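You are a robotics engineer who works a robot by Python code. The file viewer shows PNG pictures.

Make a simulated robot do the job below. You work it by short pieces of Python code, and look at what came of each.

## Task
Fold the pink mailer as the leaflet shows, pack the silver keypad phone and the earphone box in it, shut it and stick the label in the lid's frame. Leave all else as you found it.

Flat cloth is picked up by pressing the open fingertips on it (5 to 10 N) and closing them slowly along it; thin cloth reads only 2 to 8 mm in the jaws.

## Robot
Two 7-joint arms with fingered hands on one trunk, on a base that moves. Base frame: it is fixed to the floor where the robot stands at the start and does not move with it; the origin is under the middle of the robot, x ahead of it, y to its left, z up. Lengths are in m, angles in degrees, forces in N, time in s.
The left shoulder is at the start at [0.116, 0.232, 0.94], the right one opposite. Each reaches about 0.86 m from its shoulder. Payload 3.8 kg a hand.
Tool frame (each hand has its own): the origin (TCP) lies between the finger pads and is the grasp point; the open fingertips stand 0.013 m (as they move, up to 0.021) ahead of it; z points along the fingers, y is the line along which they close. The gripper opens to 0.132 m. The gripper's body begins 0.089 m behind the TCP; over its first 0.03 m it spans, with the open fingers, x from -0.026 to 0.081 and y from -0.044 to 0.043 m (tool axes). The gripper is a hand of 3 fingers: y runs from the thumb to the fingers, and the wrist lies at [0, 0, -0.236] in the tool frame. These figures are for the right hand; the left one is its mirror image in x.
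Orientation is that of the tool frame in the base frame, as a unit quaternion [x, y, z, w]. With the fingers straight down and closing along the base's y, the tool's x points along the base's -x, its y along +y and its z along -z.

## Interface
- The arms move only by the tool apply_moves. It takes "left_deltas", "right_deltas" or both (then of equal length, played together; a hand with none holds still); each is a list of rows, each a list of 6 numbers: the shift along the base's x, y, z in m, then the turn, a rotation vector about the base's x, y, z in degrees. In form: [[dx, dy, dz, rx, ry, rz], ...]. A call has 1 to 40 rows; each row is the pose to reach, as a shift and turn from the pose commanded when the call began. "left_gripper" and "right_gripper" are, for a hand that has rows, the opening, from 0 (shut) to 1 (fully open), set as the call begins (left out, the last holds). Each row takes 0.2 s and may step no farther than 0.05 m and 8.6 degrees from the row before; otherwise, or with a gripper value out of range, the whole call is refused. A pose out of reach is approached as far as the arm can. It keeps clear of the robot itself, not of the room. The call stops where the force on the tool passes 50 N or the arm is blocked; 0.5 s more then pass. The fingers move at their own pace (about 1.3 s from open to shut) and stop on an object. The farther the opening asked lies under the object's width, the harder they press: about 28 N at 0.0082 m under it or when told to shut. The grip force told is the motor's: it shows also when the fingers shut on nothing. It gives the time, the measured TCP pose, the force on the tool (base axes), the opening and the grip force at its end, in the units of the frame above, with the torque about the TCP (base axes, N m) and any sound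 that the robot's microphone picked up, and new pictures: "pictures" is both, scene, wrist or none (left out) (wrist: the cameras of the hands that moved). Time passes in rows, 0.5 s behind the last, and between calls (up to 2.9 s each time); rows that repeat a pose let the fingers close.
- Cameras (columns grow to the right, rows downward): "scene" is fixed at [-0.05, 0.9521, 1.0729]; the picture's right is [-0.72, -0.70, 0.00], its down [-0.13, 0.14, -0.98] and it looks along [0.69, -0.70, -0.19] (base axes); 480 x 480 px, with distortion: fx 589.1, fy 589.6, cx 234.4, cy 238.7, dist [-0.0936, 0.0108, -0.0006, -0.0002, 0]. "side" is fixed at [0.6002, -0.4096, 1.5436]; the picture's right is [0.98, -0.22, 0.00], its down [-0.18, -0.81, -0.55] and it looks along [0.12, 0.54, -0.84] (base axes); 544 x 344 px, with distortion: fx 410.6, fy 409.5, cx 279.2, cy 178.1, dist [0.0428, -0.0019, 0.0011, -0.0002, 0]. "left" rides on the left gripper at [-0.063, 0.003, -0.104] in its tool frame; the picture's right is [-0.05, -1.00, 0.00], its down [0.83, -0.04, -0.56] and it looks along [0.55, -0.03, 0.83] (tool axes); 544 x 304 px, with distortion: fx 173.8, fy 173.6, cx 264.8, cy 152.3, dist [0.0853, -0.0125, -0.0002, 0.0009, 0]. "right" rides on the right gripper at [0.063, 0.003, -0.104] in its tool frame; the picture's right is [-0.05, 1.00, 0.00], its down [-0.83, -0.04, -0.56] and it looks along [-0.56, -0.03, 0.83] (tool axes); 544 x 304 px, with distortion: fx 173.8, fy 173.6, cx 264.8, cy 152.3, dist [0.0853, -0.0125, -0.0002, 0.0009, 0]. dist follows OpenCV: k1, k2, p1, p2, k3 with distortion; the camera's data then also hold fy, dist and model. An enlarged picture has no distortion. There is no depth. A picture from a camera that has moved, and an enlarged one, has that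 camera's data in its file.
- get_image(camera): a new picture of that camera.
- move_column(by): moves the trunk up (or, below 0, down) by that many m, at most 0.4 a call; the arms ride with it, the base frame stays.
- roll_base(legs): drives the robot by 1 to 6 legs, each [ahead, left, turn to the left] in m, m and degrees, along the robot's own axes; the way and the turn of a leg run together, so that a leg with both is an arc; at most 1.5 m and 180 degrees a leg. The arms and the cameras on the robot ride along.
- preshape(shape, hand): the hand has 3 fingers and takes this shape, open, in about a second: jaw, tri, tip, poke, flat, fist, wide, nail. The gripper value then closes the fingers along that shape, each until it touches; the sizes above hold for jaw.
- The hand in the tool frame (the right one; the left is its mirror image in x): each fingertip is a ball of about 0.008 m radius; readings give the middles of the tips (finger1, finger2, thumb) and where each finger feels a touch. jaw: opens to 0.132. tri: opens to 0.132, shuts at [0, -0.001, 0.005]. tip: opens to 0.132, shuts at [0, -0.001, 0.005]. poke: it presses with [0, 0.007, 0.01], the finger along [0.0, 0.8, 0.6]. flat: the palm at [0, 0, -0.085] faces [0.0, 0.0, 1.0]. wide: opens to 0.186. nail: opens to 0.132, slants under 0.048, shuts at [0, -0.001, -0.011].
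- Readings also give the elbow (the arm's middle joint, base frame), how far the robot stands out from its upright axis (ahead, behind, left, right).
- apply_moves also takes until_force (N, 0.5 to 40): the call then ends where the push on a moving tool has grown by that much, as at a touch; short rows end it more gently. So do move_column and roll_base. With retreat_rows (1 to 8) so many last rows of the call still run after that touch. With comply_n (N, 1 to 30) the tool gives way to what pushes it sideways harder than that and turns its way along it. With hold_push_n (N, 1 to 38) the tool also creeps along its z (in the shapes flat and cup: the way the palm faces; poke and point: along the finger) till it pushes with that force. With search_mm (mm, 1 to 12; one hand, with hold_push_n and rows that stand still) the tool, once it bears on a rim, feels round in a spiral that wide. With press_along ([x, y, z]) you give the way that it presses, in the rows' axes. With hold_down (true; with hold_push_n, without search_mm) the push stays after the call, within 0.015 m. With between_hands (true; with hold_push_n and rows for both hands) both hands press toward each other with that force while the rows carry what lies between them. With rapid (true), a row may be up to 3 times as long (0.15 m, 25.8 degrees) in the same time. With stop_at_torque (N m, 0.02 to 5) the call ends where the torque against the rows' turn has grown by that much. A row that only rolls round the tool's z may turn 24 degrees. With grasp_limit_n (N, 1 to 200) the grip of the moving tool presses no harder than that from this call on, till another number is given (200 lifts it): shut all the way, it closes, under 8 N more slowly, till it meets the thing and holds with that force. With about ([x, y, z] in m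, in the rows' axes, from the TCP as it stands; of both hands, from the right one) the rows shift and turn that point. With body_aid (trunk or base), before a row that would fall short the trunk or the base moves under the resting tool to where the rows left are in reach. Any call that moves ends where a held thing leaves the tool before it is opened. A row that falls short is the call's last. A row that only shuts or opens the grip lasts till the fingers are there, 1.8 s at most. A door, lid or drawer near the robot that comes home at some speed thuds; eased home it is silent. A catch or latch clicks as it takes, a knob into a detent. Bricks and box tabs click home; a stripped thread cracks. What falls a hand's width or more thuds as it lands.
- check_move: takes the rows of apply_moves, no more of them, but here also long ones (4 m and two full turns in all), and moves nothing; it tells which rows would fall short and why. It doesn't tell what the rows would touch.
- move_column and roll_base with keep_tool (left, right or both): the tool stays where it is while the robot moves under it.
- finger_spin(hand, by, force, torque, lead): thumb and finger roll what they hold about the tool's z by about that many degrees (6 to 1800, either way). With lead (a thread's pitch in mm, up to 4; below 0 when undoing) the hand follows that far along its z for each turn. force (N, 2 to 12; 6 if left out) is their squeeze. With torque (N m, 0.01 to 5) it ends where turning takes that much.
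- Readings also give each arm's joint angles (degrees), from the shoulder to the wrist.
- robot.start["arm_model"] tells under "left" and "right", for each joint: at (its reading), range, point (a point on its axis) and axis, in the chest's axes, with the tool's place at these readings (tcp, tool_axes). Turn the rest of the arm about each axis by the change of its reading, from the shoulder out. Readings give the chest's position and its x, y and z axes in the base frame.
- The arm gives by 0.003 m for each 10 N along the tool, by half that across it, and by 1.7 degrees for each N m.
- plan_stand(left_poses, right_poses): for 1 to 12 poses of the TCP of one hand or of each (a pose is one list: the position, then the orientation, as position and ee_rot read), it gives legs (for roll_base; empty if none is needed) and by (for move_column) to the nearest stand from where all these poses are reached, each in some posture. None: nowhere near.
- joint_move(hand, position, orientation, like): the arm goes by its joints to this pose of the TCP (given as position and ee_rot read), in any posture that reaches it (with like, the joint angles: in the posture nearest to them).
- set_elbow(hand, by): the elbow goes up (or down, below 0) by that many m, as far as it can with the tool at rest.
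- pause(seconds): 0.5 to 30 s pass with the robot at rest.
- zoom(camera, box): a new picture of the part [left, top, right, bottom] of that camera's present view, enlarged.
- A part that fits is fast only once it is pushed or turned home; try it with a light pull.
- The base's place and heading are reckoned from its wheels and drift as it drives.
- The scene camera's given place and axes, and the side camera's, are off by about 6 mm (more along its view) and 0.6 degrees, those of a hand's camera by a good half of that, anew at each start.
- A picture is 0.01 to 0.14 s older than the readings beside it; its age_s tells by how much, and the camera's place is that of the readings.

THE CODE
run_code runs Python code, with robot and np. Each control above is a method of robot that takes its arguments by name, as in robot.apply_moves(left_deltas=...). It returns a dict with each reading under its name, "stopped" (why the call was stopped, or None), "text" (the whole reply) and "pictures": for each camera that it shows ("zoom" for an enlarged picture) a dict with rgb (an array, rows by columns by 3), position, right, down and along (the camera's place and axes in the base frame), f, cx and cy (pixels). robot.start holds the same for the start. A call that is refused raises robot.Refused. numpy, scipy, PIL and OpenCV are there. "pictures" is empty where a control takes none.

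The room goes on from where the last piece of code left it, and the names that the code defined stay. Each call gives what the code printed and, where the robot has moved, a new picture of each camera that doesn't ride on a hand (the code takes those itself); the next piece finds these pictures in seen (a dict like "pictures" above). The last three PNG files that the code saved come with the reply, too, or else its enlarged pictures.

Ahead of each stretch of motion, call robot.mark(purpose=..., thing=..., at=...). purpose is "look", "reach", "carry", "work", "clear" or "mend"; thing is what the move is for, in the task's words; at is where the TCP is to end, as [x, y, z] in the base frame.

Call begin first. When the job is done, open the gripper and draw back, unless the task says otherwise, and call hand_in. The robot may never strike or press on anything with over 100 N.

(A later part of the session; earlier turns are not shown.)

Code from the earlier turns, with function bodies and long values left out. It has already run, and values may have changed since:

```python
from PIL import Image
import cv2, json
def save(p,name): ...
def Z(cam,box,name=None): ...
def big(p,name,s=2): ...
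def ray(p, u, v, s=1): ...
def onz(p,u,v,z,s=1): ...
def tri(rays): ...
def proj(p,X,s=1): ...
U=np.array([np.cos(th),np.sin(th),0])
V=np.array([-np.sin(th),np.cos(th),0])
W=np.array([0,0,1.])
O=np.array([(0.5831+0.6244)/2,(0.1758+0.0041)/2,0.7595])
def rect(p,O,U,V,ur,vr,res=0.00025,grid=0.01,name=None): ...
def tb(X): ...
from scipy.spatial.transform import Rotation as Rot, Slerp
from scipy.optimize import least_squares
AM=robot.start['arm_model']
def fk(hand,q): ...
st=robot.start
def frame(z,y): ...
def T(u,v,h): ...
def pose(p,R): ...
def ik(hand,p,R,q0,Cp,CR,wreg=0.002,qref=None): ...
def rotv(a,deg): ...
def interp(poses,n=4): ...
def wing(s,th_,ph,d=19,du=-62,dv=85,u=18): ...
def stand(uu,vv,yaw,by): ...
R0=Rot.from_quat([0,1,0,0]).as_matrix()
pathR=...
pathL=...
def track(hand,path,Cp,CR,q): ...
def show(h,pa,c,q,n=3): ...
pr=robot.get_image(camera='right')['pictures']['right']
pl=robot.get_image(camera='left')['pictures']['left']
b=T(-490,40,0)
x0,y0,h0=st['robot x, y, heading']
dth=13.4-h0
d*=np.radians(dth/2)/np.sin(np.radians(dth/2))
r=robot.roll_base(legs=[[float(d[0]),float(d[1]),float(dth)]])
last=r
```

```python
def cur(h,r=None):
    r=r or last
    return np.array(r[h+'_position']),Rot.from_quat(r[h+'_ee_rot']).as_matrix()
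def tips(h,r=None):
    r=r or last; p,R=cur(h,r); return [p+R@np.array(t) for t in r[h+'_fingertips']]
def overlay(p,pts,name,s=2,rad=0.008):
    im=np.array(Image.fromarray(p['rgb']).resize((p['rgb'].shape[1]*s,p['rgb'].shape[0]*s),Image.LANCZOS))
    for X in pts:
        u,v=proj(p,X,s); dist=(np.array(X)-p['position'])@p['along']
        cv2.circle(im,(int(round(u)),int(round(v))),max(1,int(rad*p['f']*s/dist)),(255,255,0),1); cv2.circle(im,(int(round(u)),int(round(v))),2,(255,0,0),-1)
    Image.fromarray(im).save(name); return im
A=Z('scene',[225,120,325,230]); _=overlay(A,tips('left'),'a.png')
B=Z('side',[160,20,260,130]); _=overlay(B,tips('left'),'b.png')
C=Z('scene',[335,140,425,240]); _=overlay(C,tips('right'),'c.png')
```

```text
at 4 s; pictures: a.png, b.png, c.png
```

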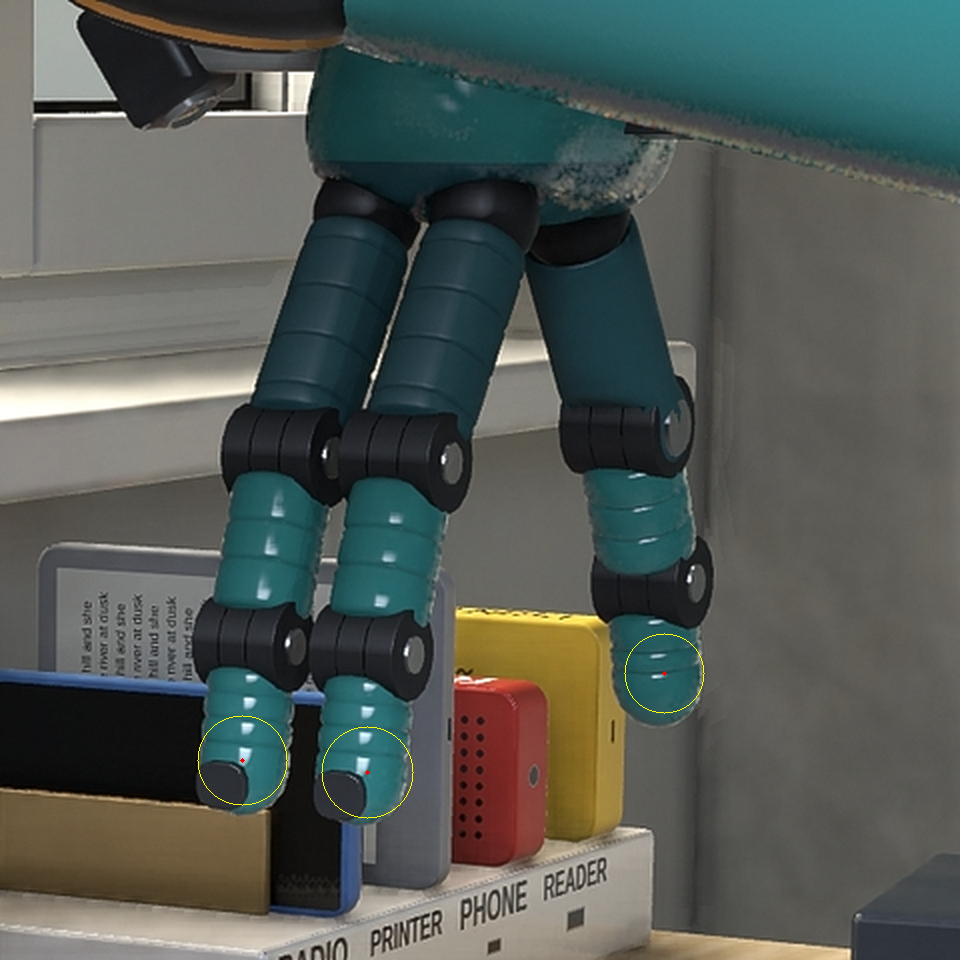

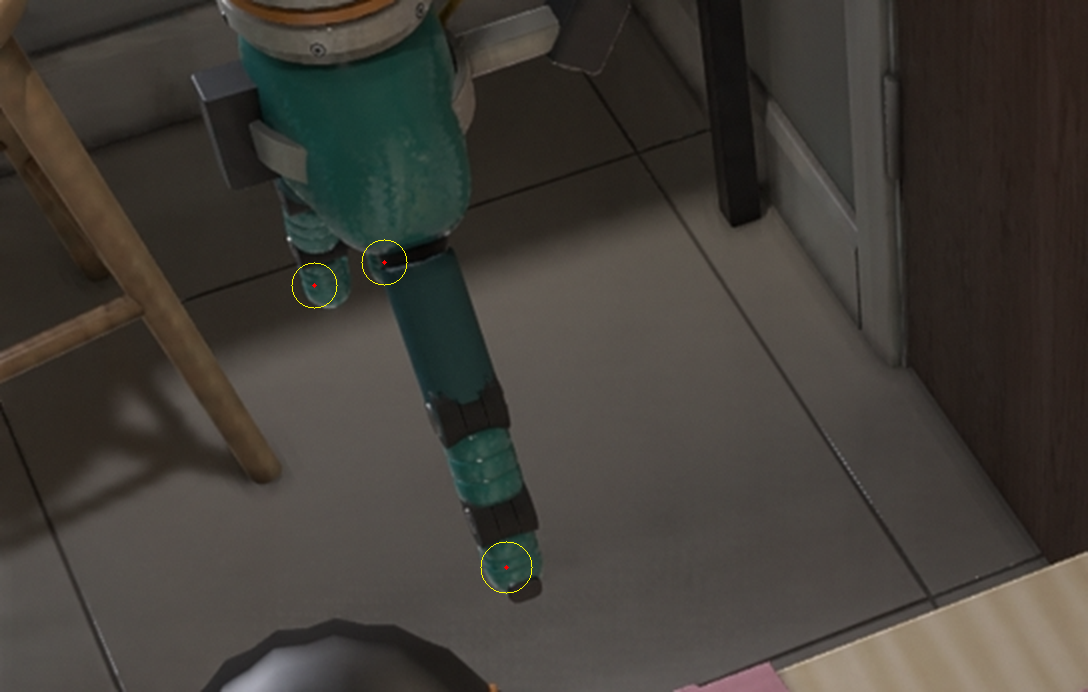

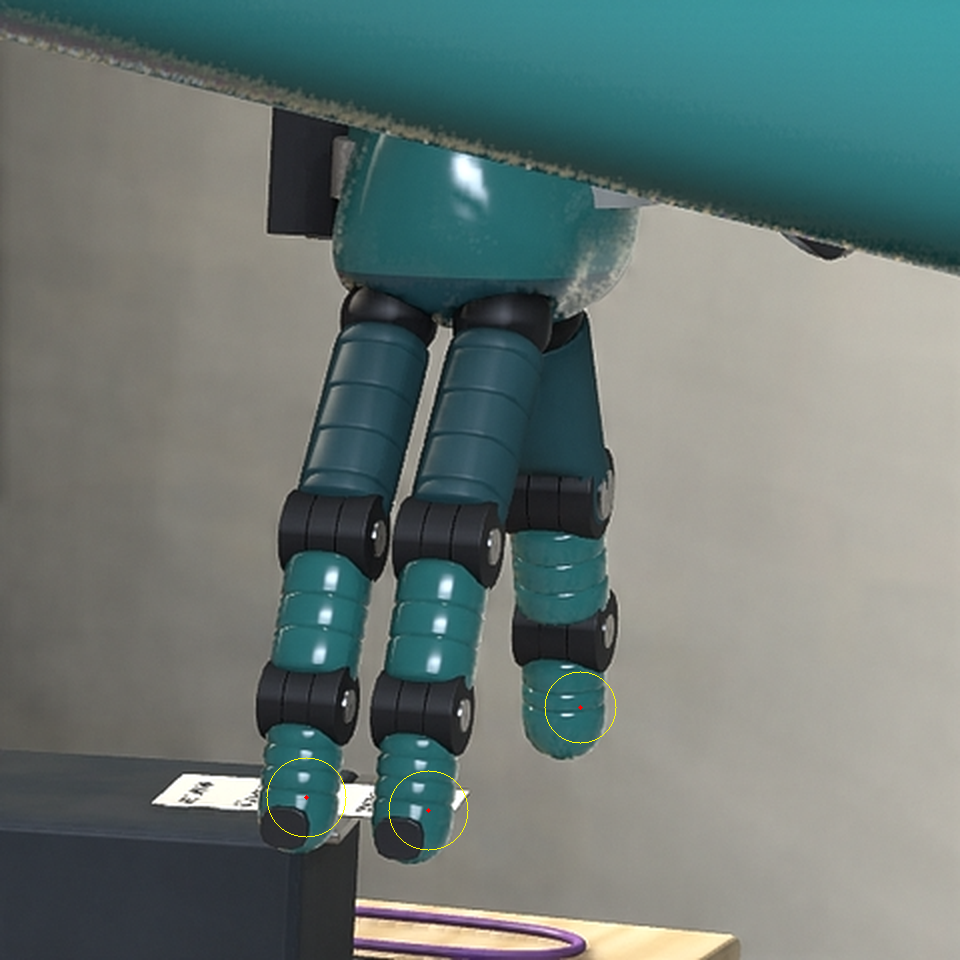

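```python
def chest(r=None):
    r=r or last; return np.array(r['chest position']),np.array(r['chest axes']).T
def rows_of(h,poses,r=None):
    p0,R0_=cur(h,r); out=[]; prev=np.zeros(3)
    for p,R in poses:
        out.append([float(x) for x in np.r_[p-p0,np.degrees(Rot.from_matrix(R@R0_.T).as_rotvec())]])
    return out
def smooth(h,wps,step=0.03,ang=7.0,n=None,start=None,blend=0.3,ease=True):
    # flowing path through waypoints, corners rounded, eased ends
    pts=[start or cur(h)]+list(wps); dense=[pts[0]]+interp(pts,40)
    P=np.array([d[0] for d in dense]); Q=np.array([Rot.from_matrix(d[1]).as_quat() for d in dense])
    for i in range(1,len(Q)):
        if Q[i]@Q[i-1]<0: Q[i]*=-1
    k=int(40*blend/2)
    if k>0:
        ker=np.ones(2*k+1)/(2*k+1)
        def sm(A):
            Ap=np.vstack([2*A[0]-A[k:0:-1],A,2*A[-1]-A[-2:-k-2:-1]]); return np.column_stack([np.convolve(Ap[:,j],ker,'valid') for j in range(A.shape[1])])
        P=sm(P);Q=sm(Q)
    Rs=Rot.from_quat(Q)
    c=np.maximum(np.linalg.norm(np.diff(P,axis=0),axis=1)/step,np.degrees((Rs[1:]*Rs[:-1].inv()).magnitude())/ang)+1e-9
    s=np.r_[0,np.cumsum(c)]
    N=n or max(1,int(np.ceil(s[-1]+(1.5 if ease else 0))))
    w=np.ones(N)
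    if ease and N>=4: w[0]=0.5;w[-1]=0.35;w[-2]=0.75
    t=np.cumsum(w)/w.sum()*s[-1]; t[-1]=s[-1]
    sl=Slerp(s,Rs)
    return [(np.array([np.interp(x,s,P[:,j]) for j in range(3)]),sl(min(x,s[-1])).as_matrix()) for x in t]
def brief(r,hs=('left','right')):
    print('t',r['t'],'stopped:',r['stopped'])
    for h in hs:
        p,R=cur(h,r); F=np.array(r[h+'_wrist_force'])
        print(h,'uvh',np.round(tb(p)-[0,0,0],1),'F(uvw)',np.round([F@U,F@V,F[2]],1),'tq',r[h+'_torque'],'w',r[h+'_grip_width'],'g',r[h+'_grasp_force'],'q',r[h+'_joint angles'])
    known=('t:','left_position','left_ee','left_wrist','left_torque','left_grip','left_grasp','left_shape','left_fingertips','left_joint','left_elbow','right_position','right_ee','right_wrist','right_torque','right_grip','right_grasp','right_shape','right_fingertips','right_joint','right_elbow','trunk','robot x','stands','chest')
    for l in r['text'].split('\n'):
        if not l.startswith(known): print('  >',l)
def go(left=None,right=None,**kw):
    global last
    if left is not None and right is not None:
        n=max(len(left),len(right)); left=left+[left[-1]]*(n-len(left)); right=right+[right[-1]]*(n-len(right))
    if left is not None: kw['left_deltas']=rows_of('left',left)
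    if right is not None: kw['right_deltas']=rows_of('right',right)
    r=robot.apply_moves(**kw); last=r; brief(r,[h for h,x in (('left',left),('right',right)) if x is not None]); return r
def chk(h,poses):
    r=robot.check_move(**{h+'_deltas':rows_of(h,poses)}); print(r['text'])
def mark(purpose,thing,p): robot.mark(purpose=purpose,thing=thing,at=[float(x) for x in p])
c=chest()
print(tb(cur('left')[0]),tb(cur('right')[0]))
chk('left',[(T(75,32,40),frame(-W,V)),(T(75,32,13),frame(-W,V)),(T(13,117,13),frame(-W,V))])
g=wing(-1,0,0); pre=(g[0]-0.045*U,g[1])
q1,e,a=ik('right',*pre,np.array([4,13,-40,121,101,44,74.]),*c); print(q1,e,a)
q0=np.array(last['right_joint angles']); jp=[]
for t in np.linspace(0,1,11):
    q=q0+(q1-q0)*t; p,R,pts=fk('right',q); jp.append((c[1]@p+c[0],c[1]@R)); print(np.round(tb(jp[-1][0])),np.round(jp[-1][1][:,2],2),np.round(tb(c[1]@pts[3]+c[0])))
rollp=[wing(-1,0,0),wing(-1,45,0),wing(-1,90,0),wing(-1,90,60),wing(-1,90,120)]
chk('right',[pre]+rollp)
chk('right',jp[1:]+rollp)
```

```text
[ -9.6165 144.1017 196.5   ] [ -93.756  -146.5109  137.9   ]
every row is in reach
left fingertips at the last pose, as now bent (base frame): [[0.583, 0.281, 0.768], [0.56, 0.276, 0.768], [0.606, 0.134, 0.77]]
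[  5.3829  17.0758 -43.0584 128.7694  93.9542  47.1562  76.1278] 0.0027205965759593467 0.000988845977396957
[ -93. -146.  138.] [ 0. -0. -1.] [-173. -426.  305.]
[-115.  -71.   91.] [-0.18  0.23 -0.96] [-164. -416.  256.]
[-143.    0.   66.] [-0.35  0.46 -0.82] [-166. -407.  203.]
[-166.   62.   63.] [-0.45  0.66 -0.6 ] [-181. -397.  150.]
[-176.  109.   76.] [-0.44  0.83 -0.33] [-209. -387.   99.]
[-169.  136.   95.] [-0.32  0.95 -0.06] [-247. -375.   54.]
[-145.  140.  110.] [-0.08  0.98  0.16] [-295. -361.   16.]
[-113.  120.  111.] [0.22 0.93 0.28] [-350. -344.  -11.]
[-84.  77.  91.] [0.55 0.78 0.29] [-410. -324.  -27.]
[-72.  16.  52.] [0.82 0.54 0.19] [-470. -300.  -31.]
[-89. -55.  -0.] [ 0.97  0.23 -0.  ] [-529. -273.  -23.]
right hand would fall short: row 1, 2, 3, 4, 5, 6 (row 1: joint 4, 6 at its end (1 is at the shoulder); short by 0.118 m and 86.0 degrees; another posture of the arm reaches the last pose; with body_aid the robot looks for a place from which the rows are in reach)
right fingertips at the last pose, as now bent (base frame): [[0.552, 0.14, 0.842], [0.557, 0.12, 0.854], [0.571, 0.057, 0.719]]
right hand would fall short: row 8, 9, 10, 11, 12, 13, 14, 15 (row 8: the arm would meet the robot's body; short by 0.014 m and 84.0 degrees; another posture of the arm reaches the last pose; with body_aid the robot looks for a place from which the rows are in reach)
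right fingertips at the last pose, as now bent (base frame): [[0.552, 0.14, 0.842], [0.557, 0.12, 0.854], [0.571, 0.057, 0.719]]
at 4 s; pictures: scene, side
```

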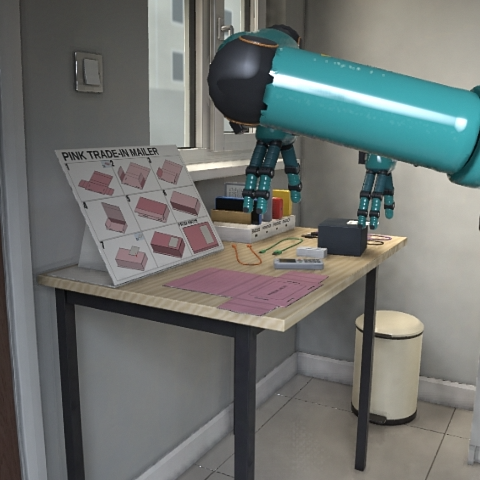

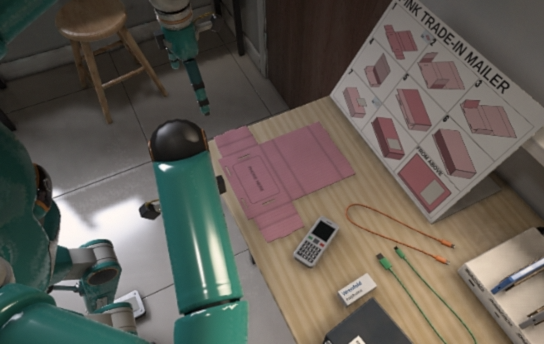

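```python
def chk(h,poses,pr=True):
    r=robot.check_move(**{h+'_deltas':rows_of(h,poses)}); t=r['text'].split('\n')[0]
    if pr: print(t)
    return t
for g_ in [pre]+rollp: print(robot.plan_stand(right_poses=[pose(*g_)])['text'].replace('\n',' '),end=' | ')
print()
def jpath(h,q0,q1,n):
    c=chest(); out=[]
    for t in np.linspace(0,1,n+1)[1:]:
        p,R,_=fk(h,q0+(q1-q0)*t); out.append((c[1]@p+c[0],c[1]@R))
    return out
for seed in ([4,13,-40,121,101,44,74],[30,45,-50,128,110,60,60],[-5,40,-10,125,110,20,100]):
    q1,e,a=ik('right',*pre,np.array(seed,float),*c,wreg=0.0002); print(np.round(q1))
    chk('right',jpath('right',q0,q1,30)+rollp)
```

```text
legs: [] by: 0.0 | legs: [] by: 0.0 | legs: [] by: 0.0 | legs: [] by: 0.0 | legs: [] by: 0.0 | legs: [] by: 0.0 | 
[  5.  16. -42. 129.  94.  46.  76.]
right hand would fall short: row 24, 25, 26, 27, 28, 29, 30, 31, 32, 33, 34, 35 (row 24: the arm would meet the robot's body; short by 0.005 m and 82.0 degrees; another posture of the arm reaches the last pose; with body_aid the robot looks for a place from which the rows are in reach)
[ 21.  31. -57. 129. 100.  69.  79.]
right hand would fall short: row 23, 24, 25, 26, 27, 28, 29, 30, 31, 32, 33, 34, 35 (row 23: the arm would meet the robot's body; short by 0.004 m and 81.0 degrees; another posture of the arm reaches the last pose; with body_aid the robot looks for a place from which the rows are in reach)
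[ -3.   7. -36. 128.  89.  33.  76.]
right hand would fall short: row 24, 25, 26, 27, 28, 29, 30, 31, 32, 33, 34, 35 (row 24: the arm would meet the robot's body; short by 0.005 m and 87.0 degrees; another posture of the arm reaches the last pose; with body_aid the robot looks for a place from which the rows are in reach)
at 4 s; pictures: scene, side
```

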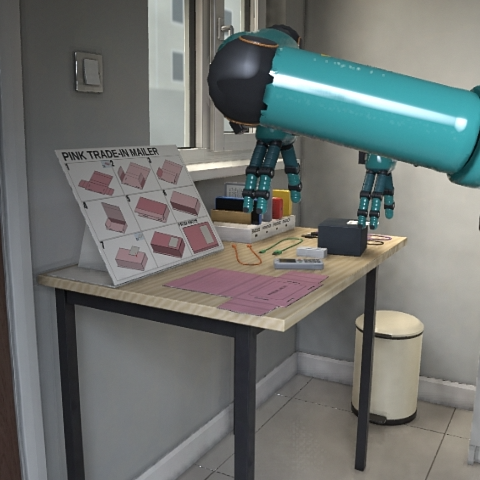

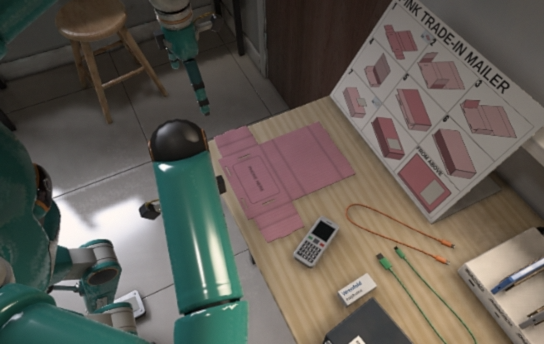

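```python
RL=frame(-W,V)
mark('reach','pink mailer',T(75,32,14))
pl=smooth('left',[(T(70,38,75),RL),(T(75,32,24),RL)],step=0.03)
r=go(left=pl,right=[cur('right')],left_gripper=0.16,right_gripper=0.16,pictures='wrist')
big(r['pictures']['left'],'a.png')
r=go(left=[(T(75,32,h),RL) for h in (20,16,12,9)],until_force=3)
print(r['left_fingertips'])
```

```text
t 6.5 stopped: None
left uvh [73.7 32.4 25.8] F(uvw) [ 0.2 -0.1 -0.5] tq [0.0, -0.01, 0.01] w 0.0215 g 0.0 q [113.6, 31.9, -74.9, 74.0, -92.2, 87.9, -23.8]
right uvh [ -93.8 -146.6  138.3] F(uvw) [ 0.1 -0.1 -0.7] tq [0.01, 0.01, 0.01] w 0.0188 g 0.0 q [99.7, 75.7, -46.5, 129.9, 103.4, -102.3, -10.4]
  > left joints allow a turn about the tool's z of: [140.0, -190.0]
  > right joints allow a turn about the tool's z of: [180.0, -160.0]
t 7.7 stopped: stopped in row 3 (left hand): the force on the tool changed by as much as was asked; the commanded pose now lies on the row's line, as far along as the tool got
left uvh [76.3 31.  17.2] F(uvw) [-0.6 -0.6  1.1] tq [0.01, 0.02, -0.02] w 0.0209 g 0.0 q [113.1, 31.4, -75.2, 73.1, -92.8, 87.3, -24.2]
  > left_touch: [[-0.0124, 0.0174, 0.0141], [0.0107, 0.0168, 0.015], -]
  > left joints allow a turn about the tool's z of: [140.0, -200.0]
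  > stopped in row 3 (left hand): the force on the tool changed by as much as was asked; the commanded pose now lies on the row's line, as far along as the tool got
[[-0.0114, 0.0184, 0.0047], [0.0122, 0.0182, 0.0048], [0.0005, -0.0188, 0.0038]]
at 8 s; pictures: scene, side, a.png
```

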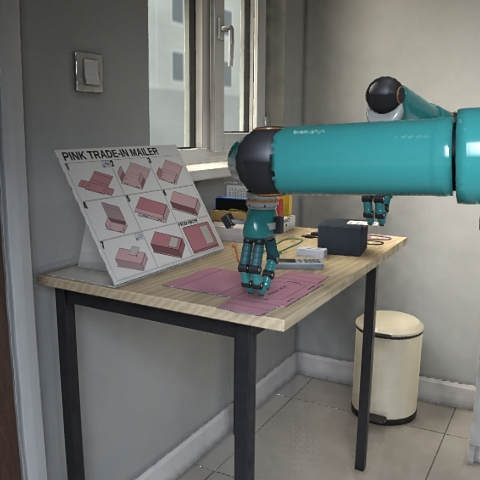

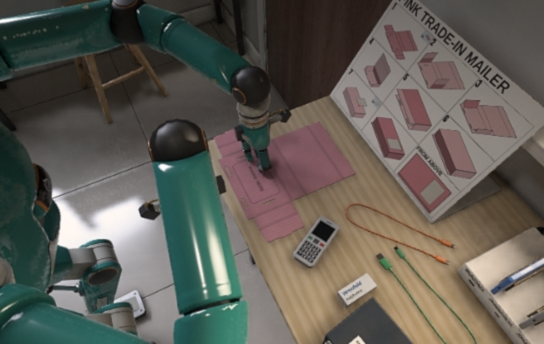

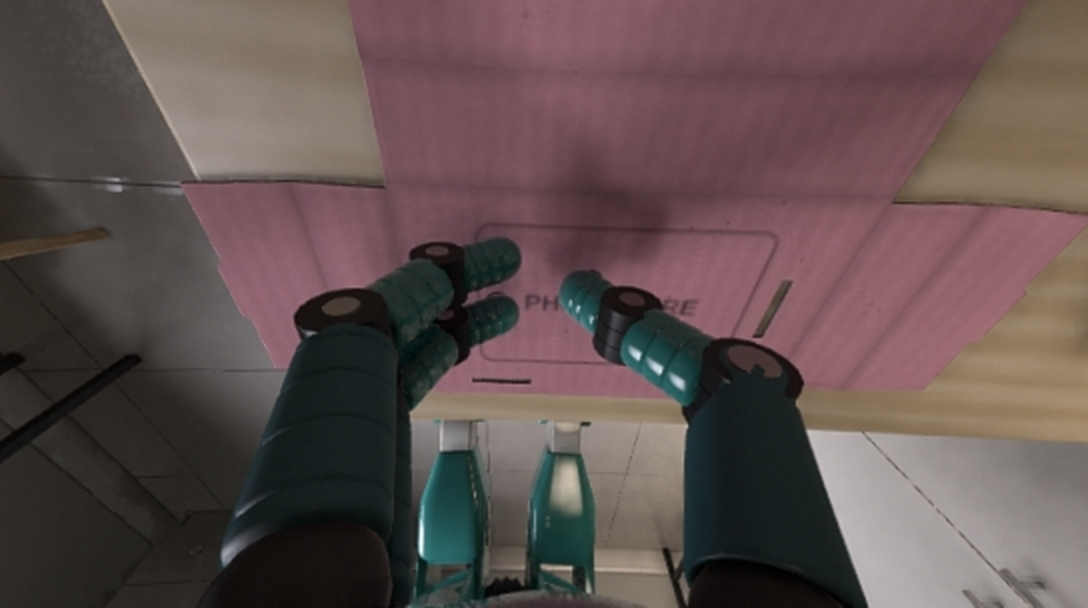

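```python
A=Z('scene',[220,215,305,305]); _=overlay(A,tips('left'),'a.png')
B=Z('side',[215,110,305,200]); _=overlay(B,tips('left'),'b.png')
pl_=robot.get_image(camera='left')['pictures']['left']
_=rect(pl_,O+W*0.002,U,V,(-0.05,0.16),(-0.18,0.18),name='c.png')
```

```text
at 8 s; pictures: a.png, b.png, c.png
```

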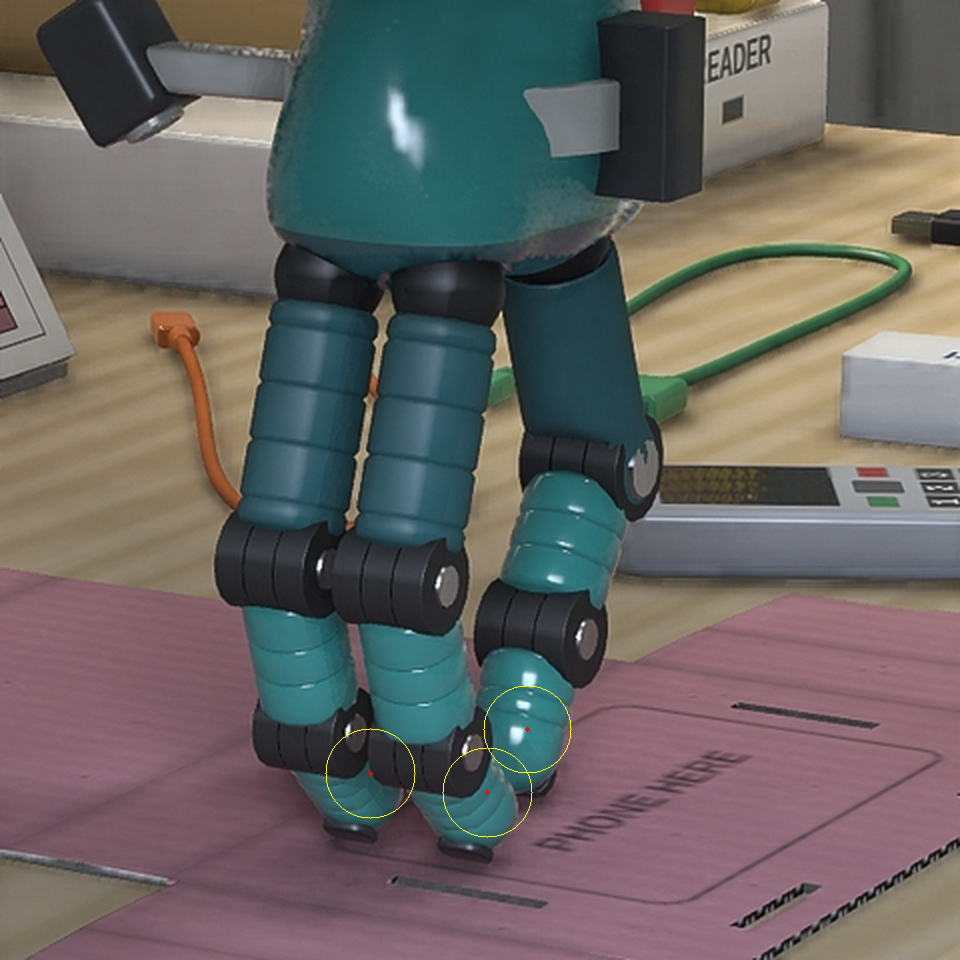

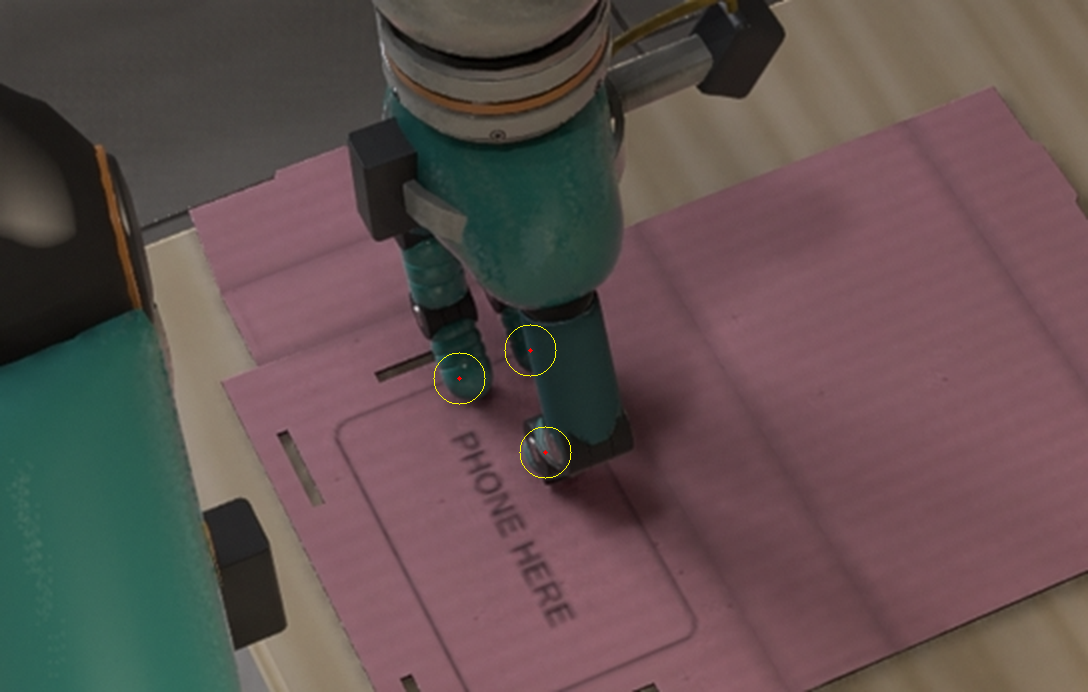

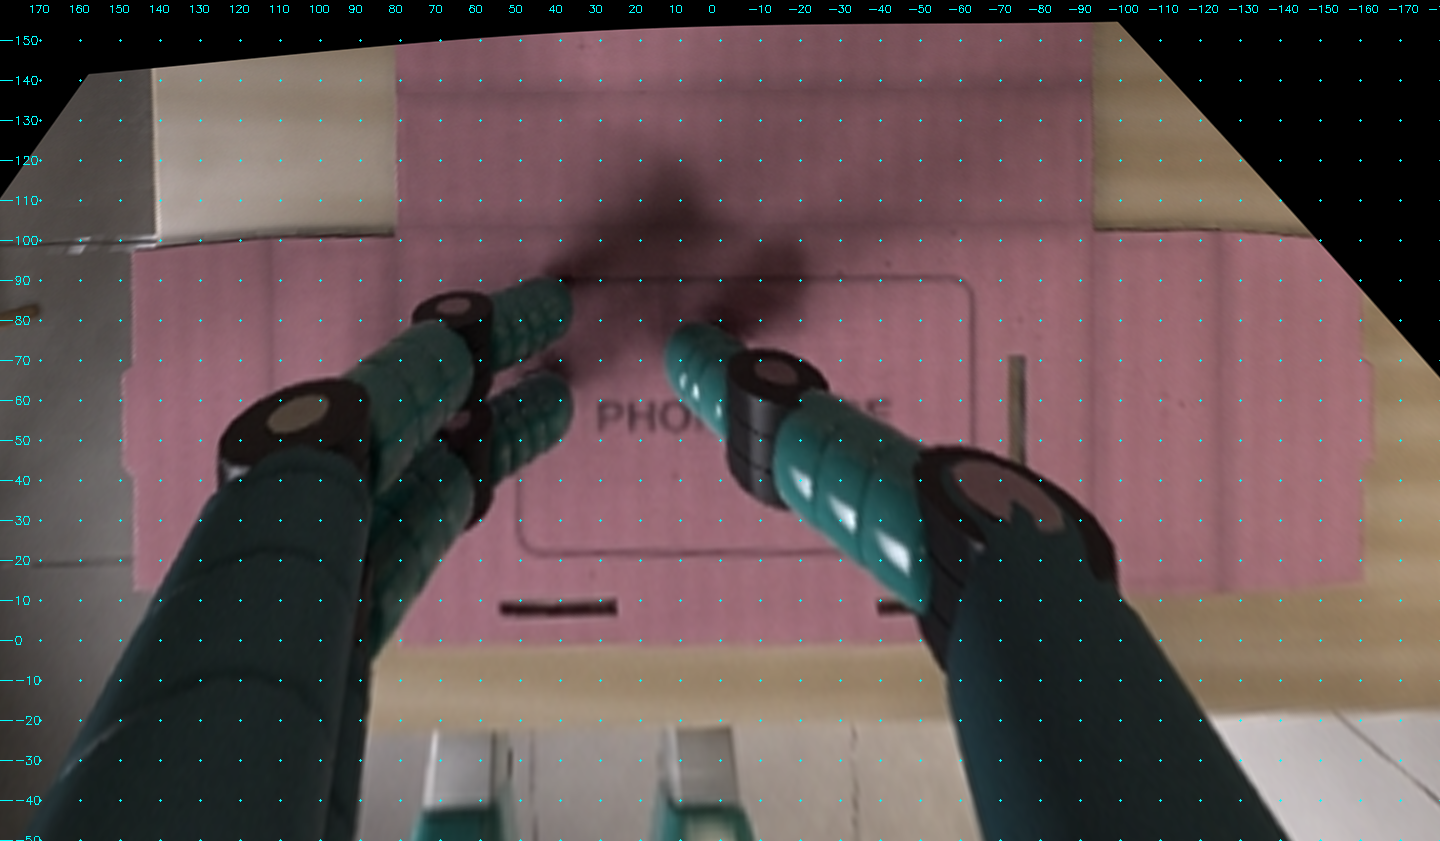

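```python
p0,R_=cur('left'); D=-0.062*U+0.085*V; hold0=p0.copy()
mark('work','pink mailer',p0+D)
r=go(left=[(p0,R_)]*3+[(p0+D*t,R_) for t in (0.04,0.12,0.22,0.3)],hold_push_n=7,pictures='wrist')
_=rect(r['pictures']['left'],O+W*0.002+(cur('left')[0]-hold0)*[1,1,0],U,V,(-0.05,0.16),(-0.18,0.18),res=0.0004,name='c.png')
```

```text
t 9.5 stopped: None
left uvh [58.9 53.9 16.8] F(uvw) [ 3.  -1.4  7.2] tq [-0.04, -0.05, 0.0] w 0.0218 g 0.0 q [111.5, 36.8, -75.0, 82.0, -93.1, 87.0, -20.8]
  > left_touch: [[-0.0112, 0.0172, 0.0142], [0.0159, 0.0186, 0.0142], [0.0015, -0.0233, 0.0141]]
  > left joints allow a turn about the tool's z of: [150.0, -190.0]
at 9 s; pictures: scene, side, c.png
```

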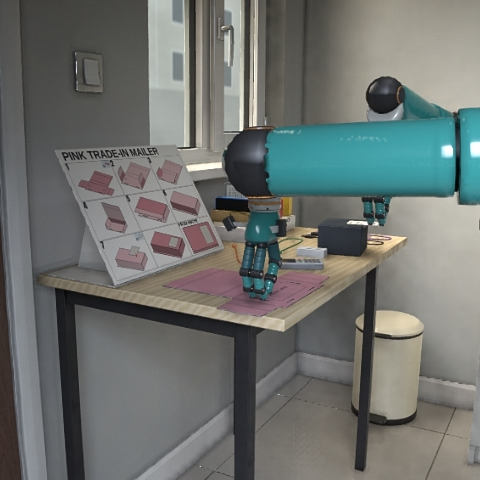

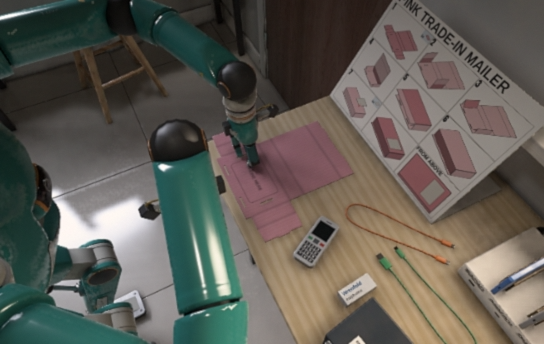

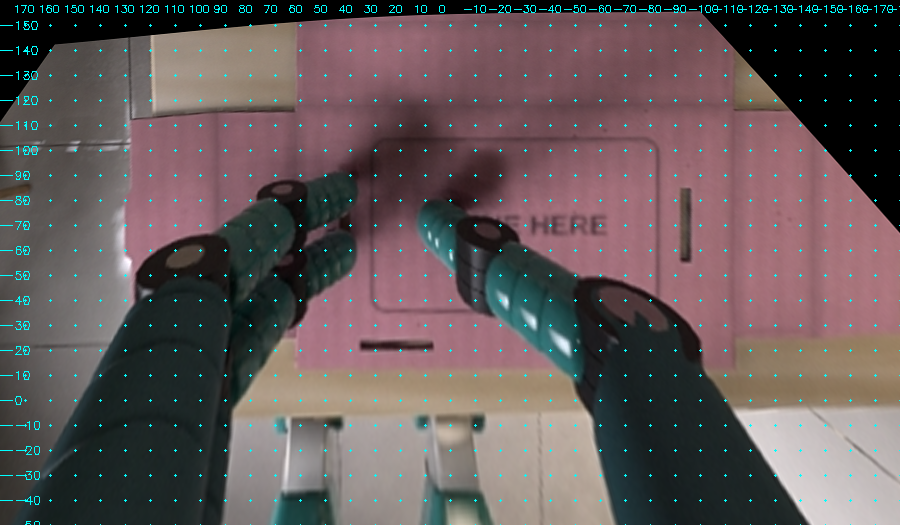

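```python
mark('mend','pink mailer',T(75,14,24))
r=go(left=smooth('left',[(T(62,46,30),RL),(T(75,14,33),RL)],step=0.018))
last=robot.preshape(shape='flat',hand='left'); brief(last,['left']); print(last['left_fingertips'])
A=Z('scene',[220,215,305,305]); _=overlay(A,tips('left'),'a.png')
big(robot.get_image(camera='left')['pictures']['left'],'b.png')
```

```text
t 10.8 stopped: None
left uvh [73.6 16.5 27.3] F(uvw) [ 0.3  0.2 -0.2] tq [0.01, 0.01, -0.01] w 0.0216 g 0.0 q [114.7, 29.0, -75.0, 70.8, -92.2, 88.8, -23.7]
  > left joints allow a turn about the tool's z of: [140.0, -200.0]
t 11.7 stopped: None
left uvh [73.8 16.7 27.4] F(uvw) [-0.1  0.1  0.3] tq [0.0, 0.01, -0.01] w 0.0 g 0.0 q [114.7, 29.0, -75.0, 70.9, -92.2, 88.7, -23.7]
[[-0.0119, 0.0217, 0.0156], [0.0118, 0.0234, 0.0168], [0.0, 0.0208, 0.0015]]
at 12 s; pictures: scene, side, a.png, b.png
```

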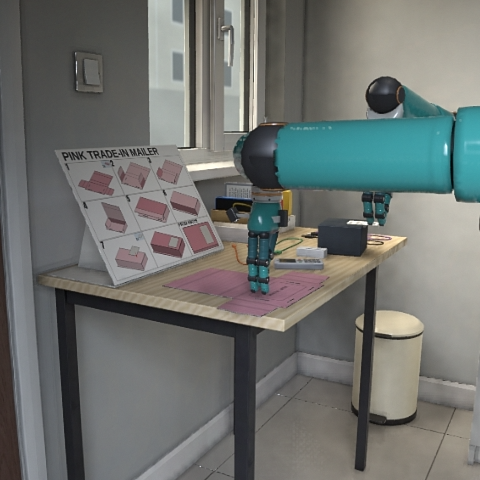

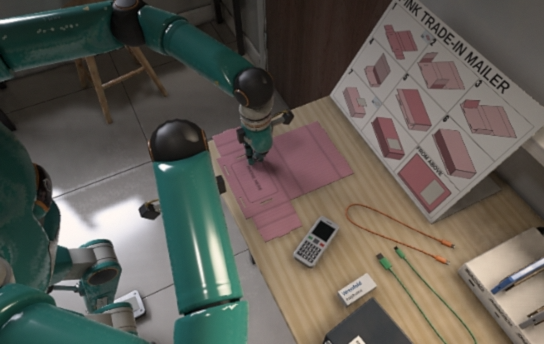

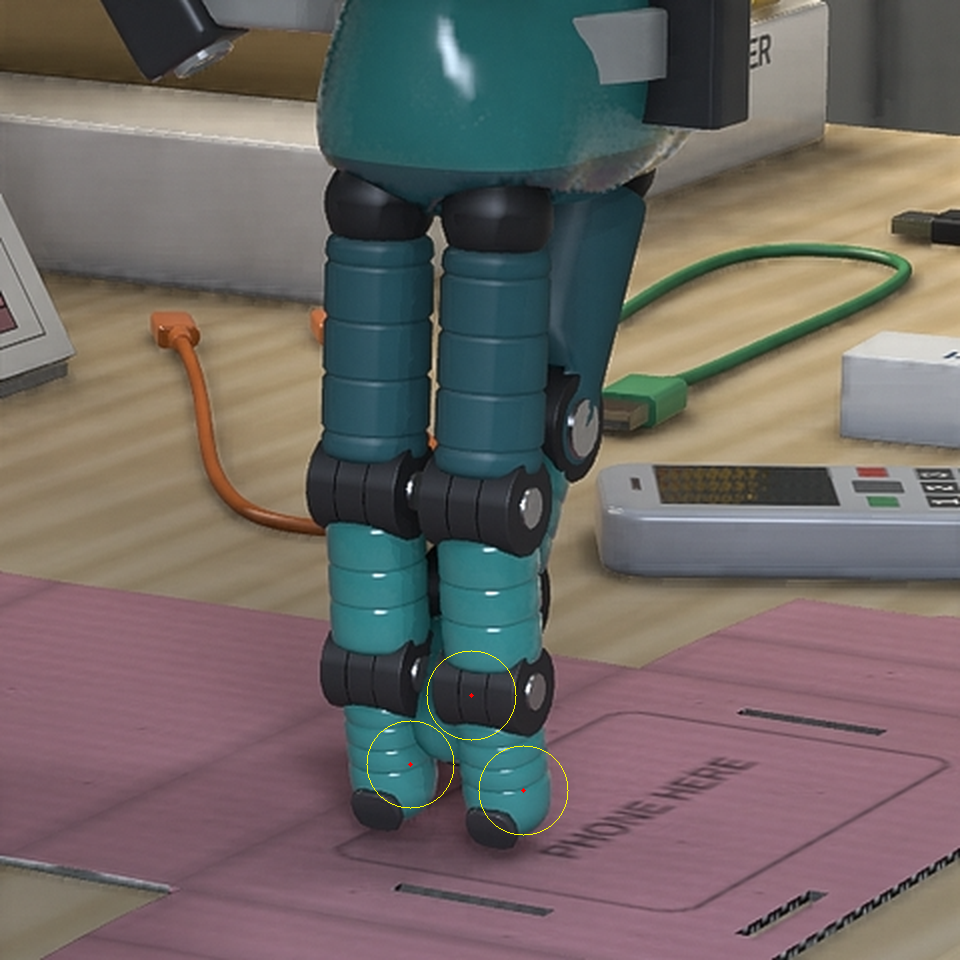

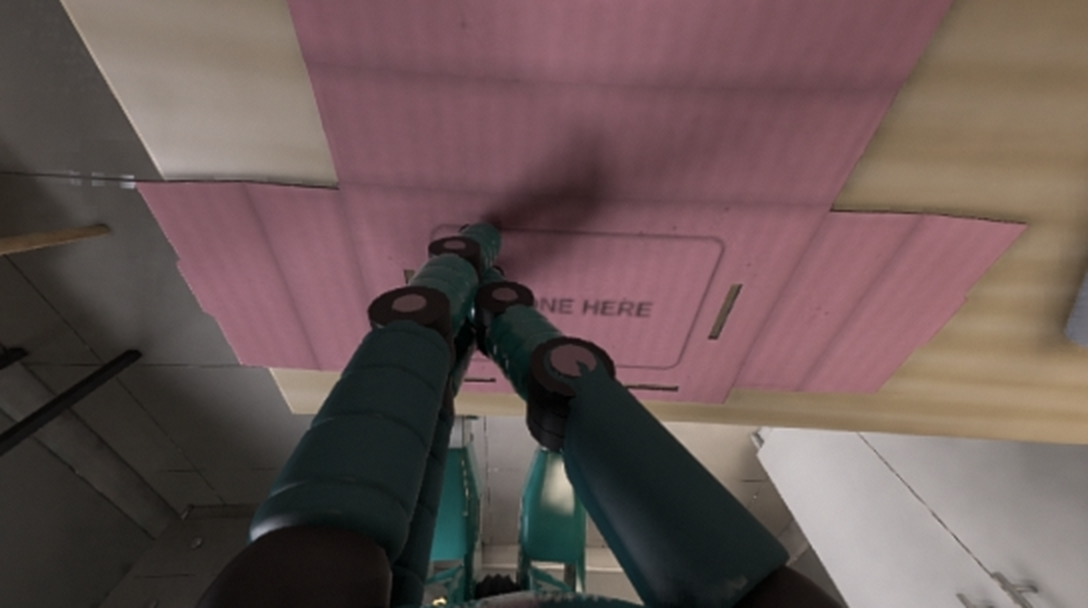

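```python
RLd=rotv(V,-2)@rotv(U,20)@RL
print(RLd[:,2]@V, [ (RLd@np.array(t))[2] for t in last['left_fingertips']])
tipm=np.mean(last['left_fingertips'][:2],axis=0)
def at_tip(Xtip,R,tm): return (Xtip-R@tm,R)
mark('reach','pink mailer',at_tip(T(73,46,10),RLd,tipm)[0])
r=go(left=smooth('left',[at_tip(T(73,46,15),RLd,tipm)],step=0.02))
r=go(left=[at_tip(T(73,46,h),RLd,tipm) for h in (12,9,6)],until_force=3,pictures='wrist')
_=rect(r['pictures']['left'],O+W*0.002,U,V,(-0.05,0.16),(-0.18,0.18),res=0.0004,name='b.png')
p0,R_=cur('left'); hold0=p0.copy(); D=-0.060*U+0.083*V
mark('work','pink mailer',p0+D)
r=go(left=[(p0,R_)]*2+[(p0+D*t,R_) for t in (0.04,0.12,0.2,0.25)],hold_push_n=7,press_along=[0,0,-1],pictures='wrist')
_=rect(r['pictures']['left'],O+W*0.002+(cur('left')[0]-hold0)*[1,1,0],U,V,(-0.05,0.16),(-0.18,0.18),res=0.0004,name='c.png')
```

```text
0.3420201433256687 [np.float64(-0.006817654954432553), np.float64(-0.008190637199176759), np.float64(0.005701005034878481)]
t 13.1 stopped: None
left uvh [73.1 18.9 24.3] F(uvw) [-0.3  0.2 -0.6] tq [-0.04, 0.01, 0.02] w 0.0 g 0.0 q [120.5, 15.4, -83.8, 56.1, -95.8, 100.1, -24.1]
  > left joints allow a turn about the tool's z of: [140.0, -200.0]
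t 14.5 stopped: stopped in row 3 (left hand): the force on the tool changed by as much as was asked; the commanded pose now lies on the row's line, as far along as the tool got
left uvh [73.  18.6 16.2] F(uvw) [0.1 0.1 1.9] tq [0.01, 0.04, 0.01] w 0.0 g 0.0 q [119.9, 15.1, -84.2, 55.7, -96.2, 99.4, -24.2]
  > left joints allow a turn about the tool's z of: [140.0, -200.0]
  > stopped in row 3 (left hand): the force on the tool changed by as much as was asked; the commanded pose now lies on the row's line, as far along as the tool got
t 16.1 stopped: None
left uvh [58.5 39.  15.4] F(uvw) [ 2.9 -1.8  7.7] tq [0.2, 0.1, -0.07] w 0.0 g 0.1 q [118.8, 20.5, -84.1, 66.0, -96.1, 99.8, -19.5]
  > left joints allow a turn about the tool's z of: [150.0, -190.0]
at 16 s; pictures: scene, side, b.png, c.png
```

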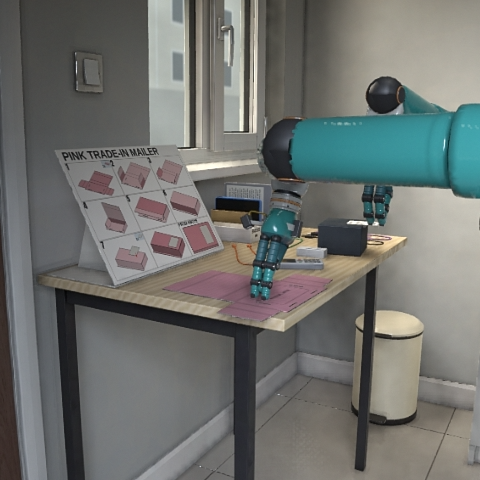

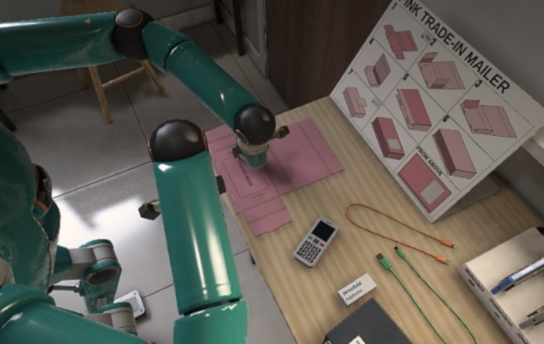

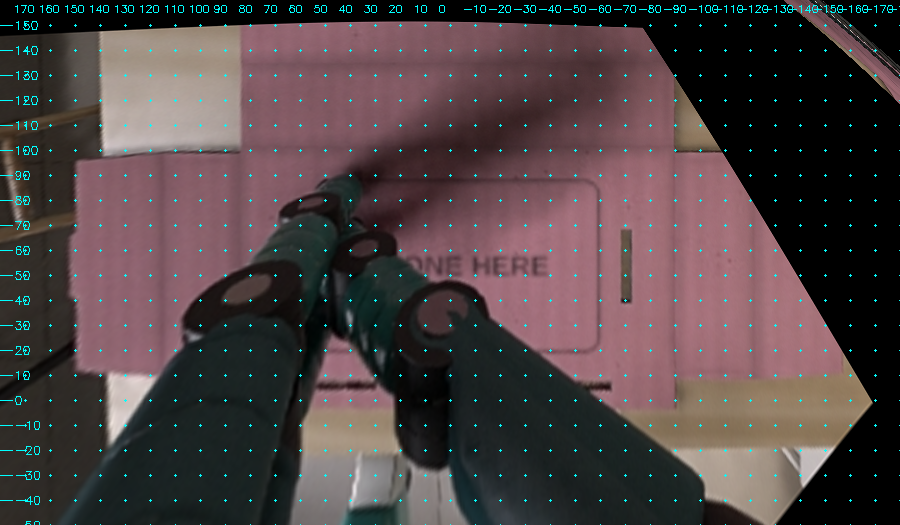

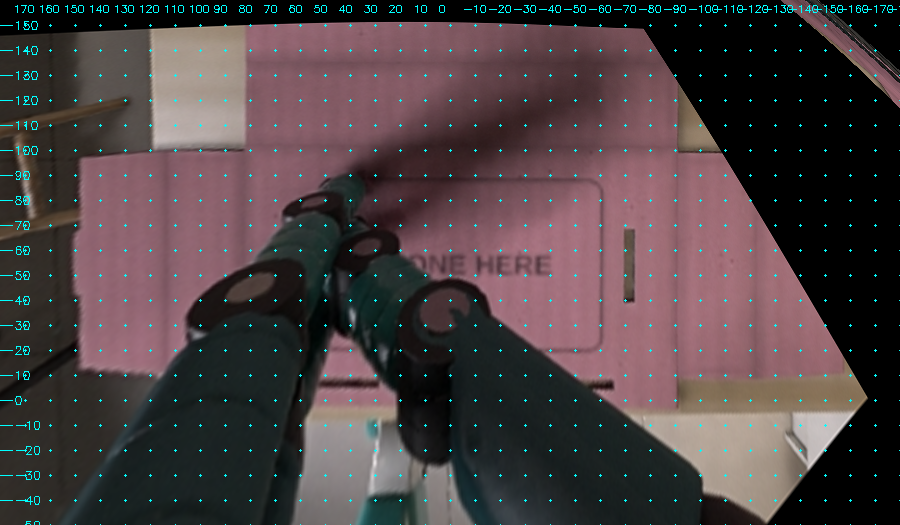

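```python
p1,R1=cur('left'); pe=hold0+D; pe[2]=p1[2]
r=go(left=[(p1+(pe-p1)*t,R1) for t in (0.06,0.2,0.38,0.56,0.74,0.88,0.97,1,1)],hold_push_n=9,press_along=[0,0,-1],hold_down=True,pictures='wrist')
big(r['pictures']['left'],'a.png')
S1=Z('side',[160,100,365,250])
_=rect(S1,O,U,V,(-0.09,0.24),(-0.11,0.26),res=0.0003,name='c.png')
```

```text
t 18.2 stopped: None
left uvh [14.5 99.9 16.3] F(uvw) [ 1.8 -3.   8.2] tq [0.17, 0.11, -0.04] w 0.0 g 0.1 q [116.1, 34.4, -83.8, 90.0, -95.4, 100.4, -9.4]
  > left_still pressing with: 9
  > left joints allow a turn about the tool's z of: [160.0, -180.0]
at 18 s; pictures: scene, side, a.png, c.png
```

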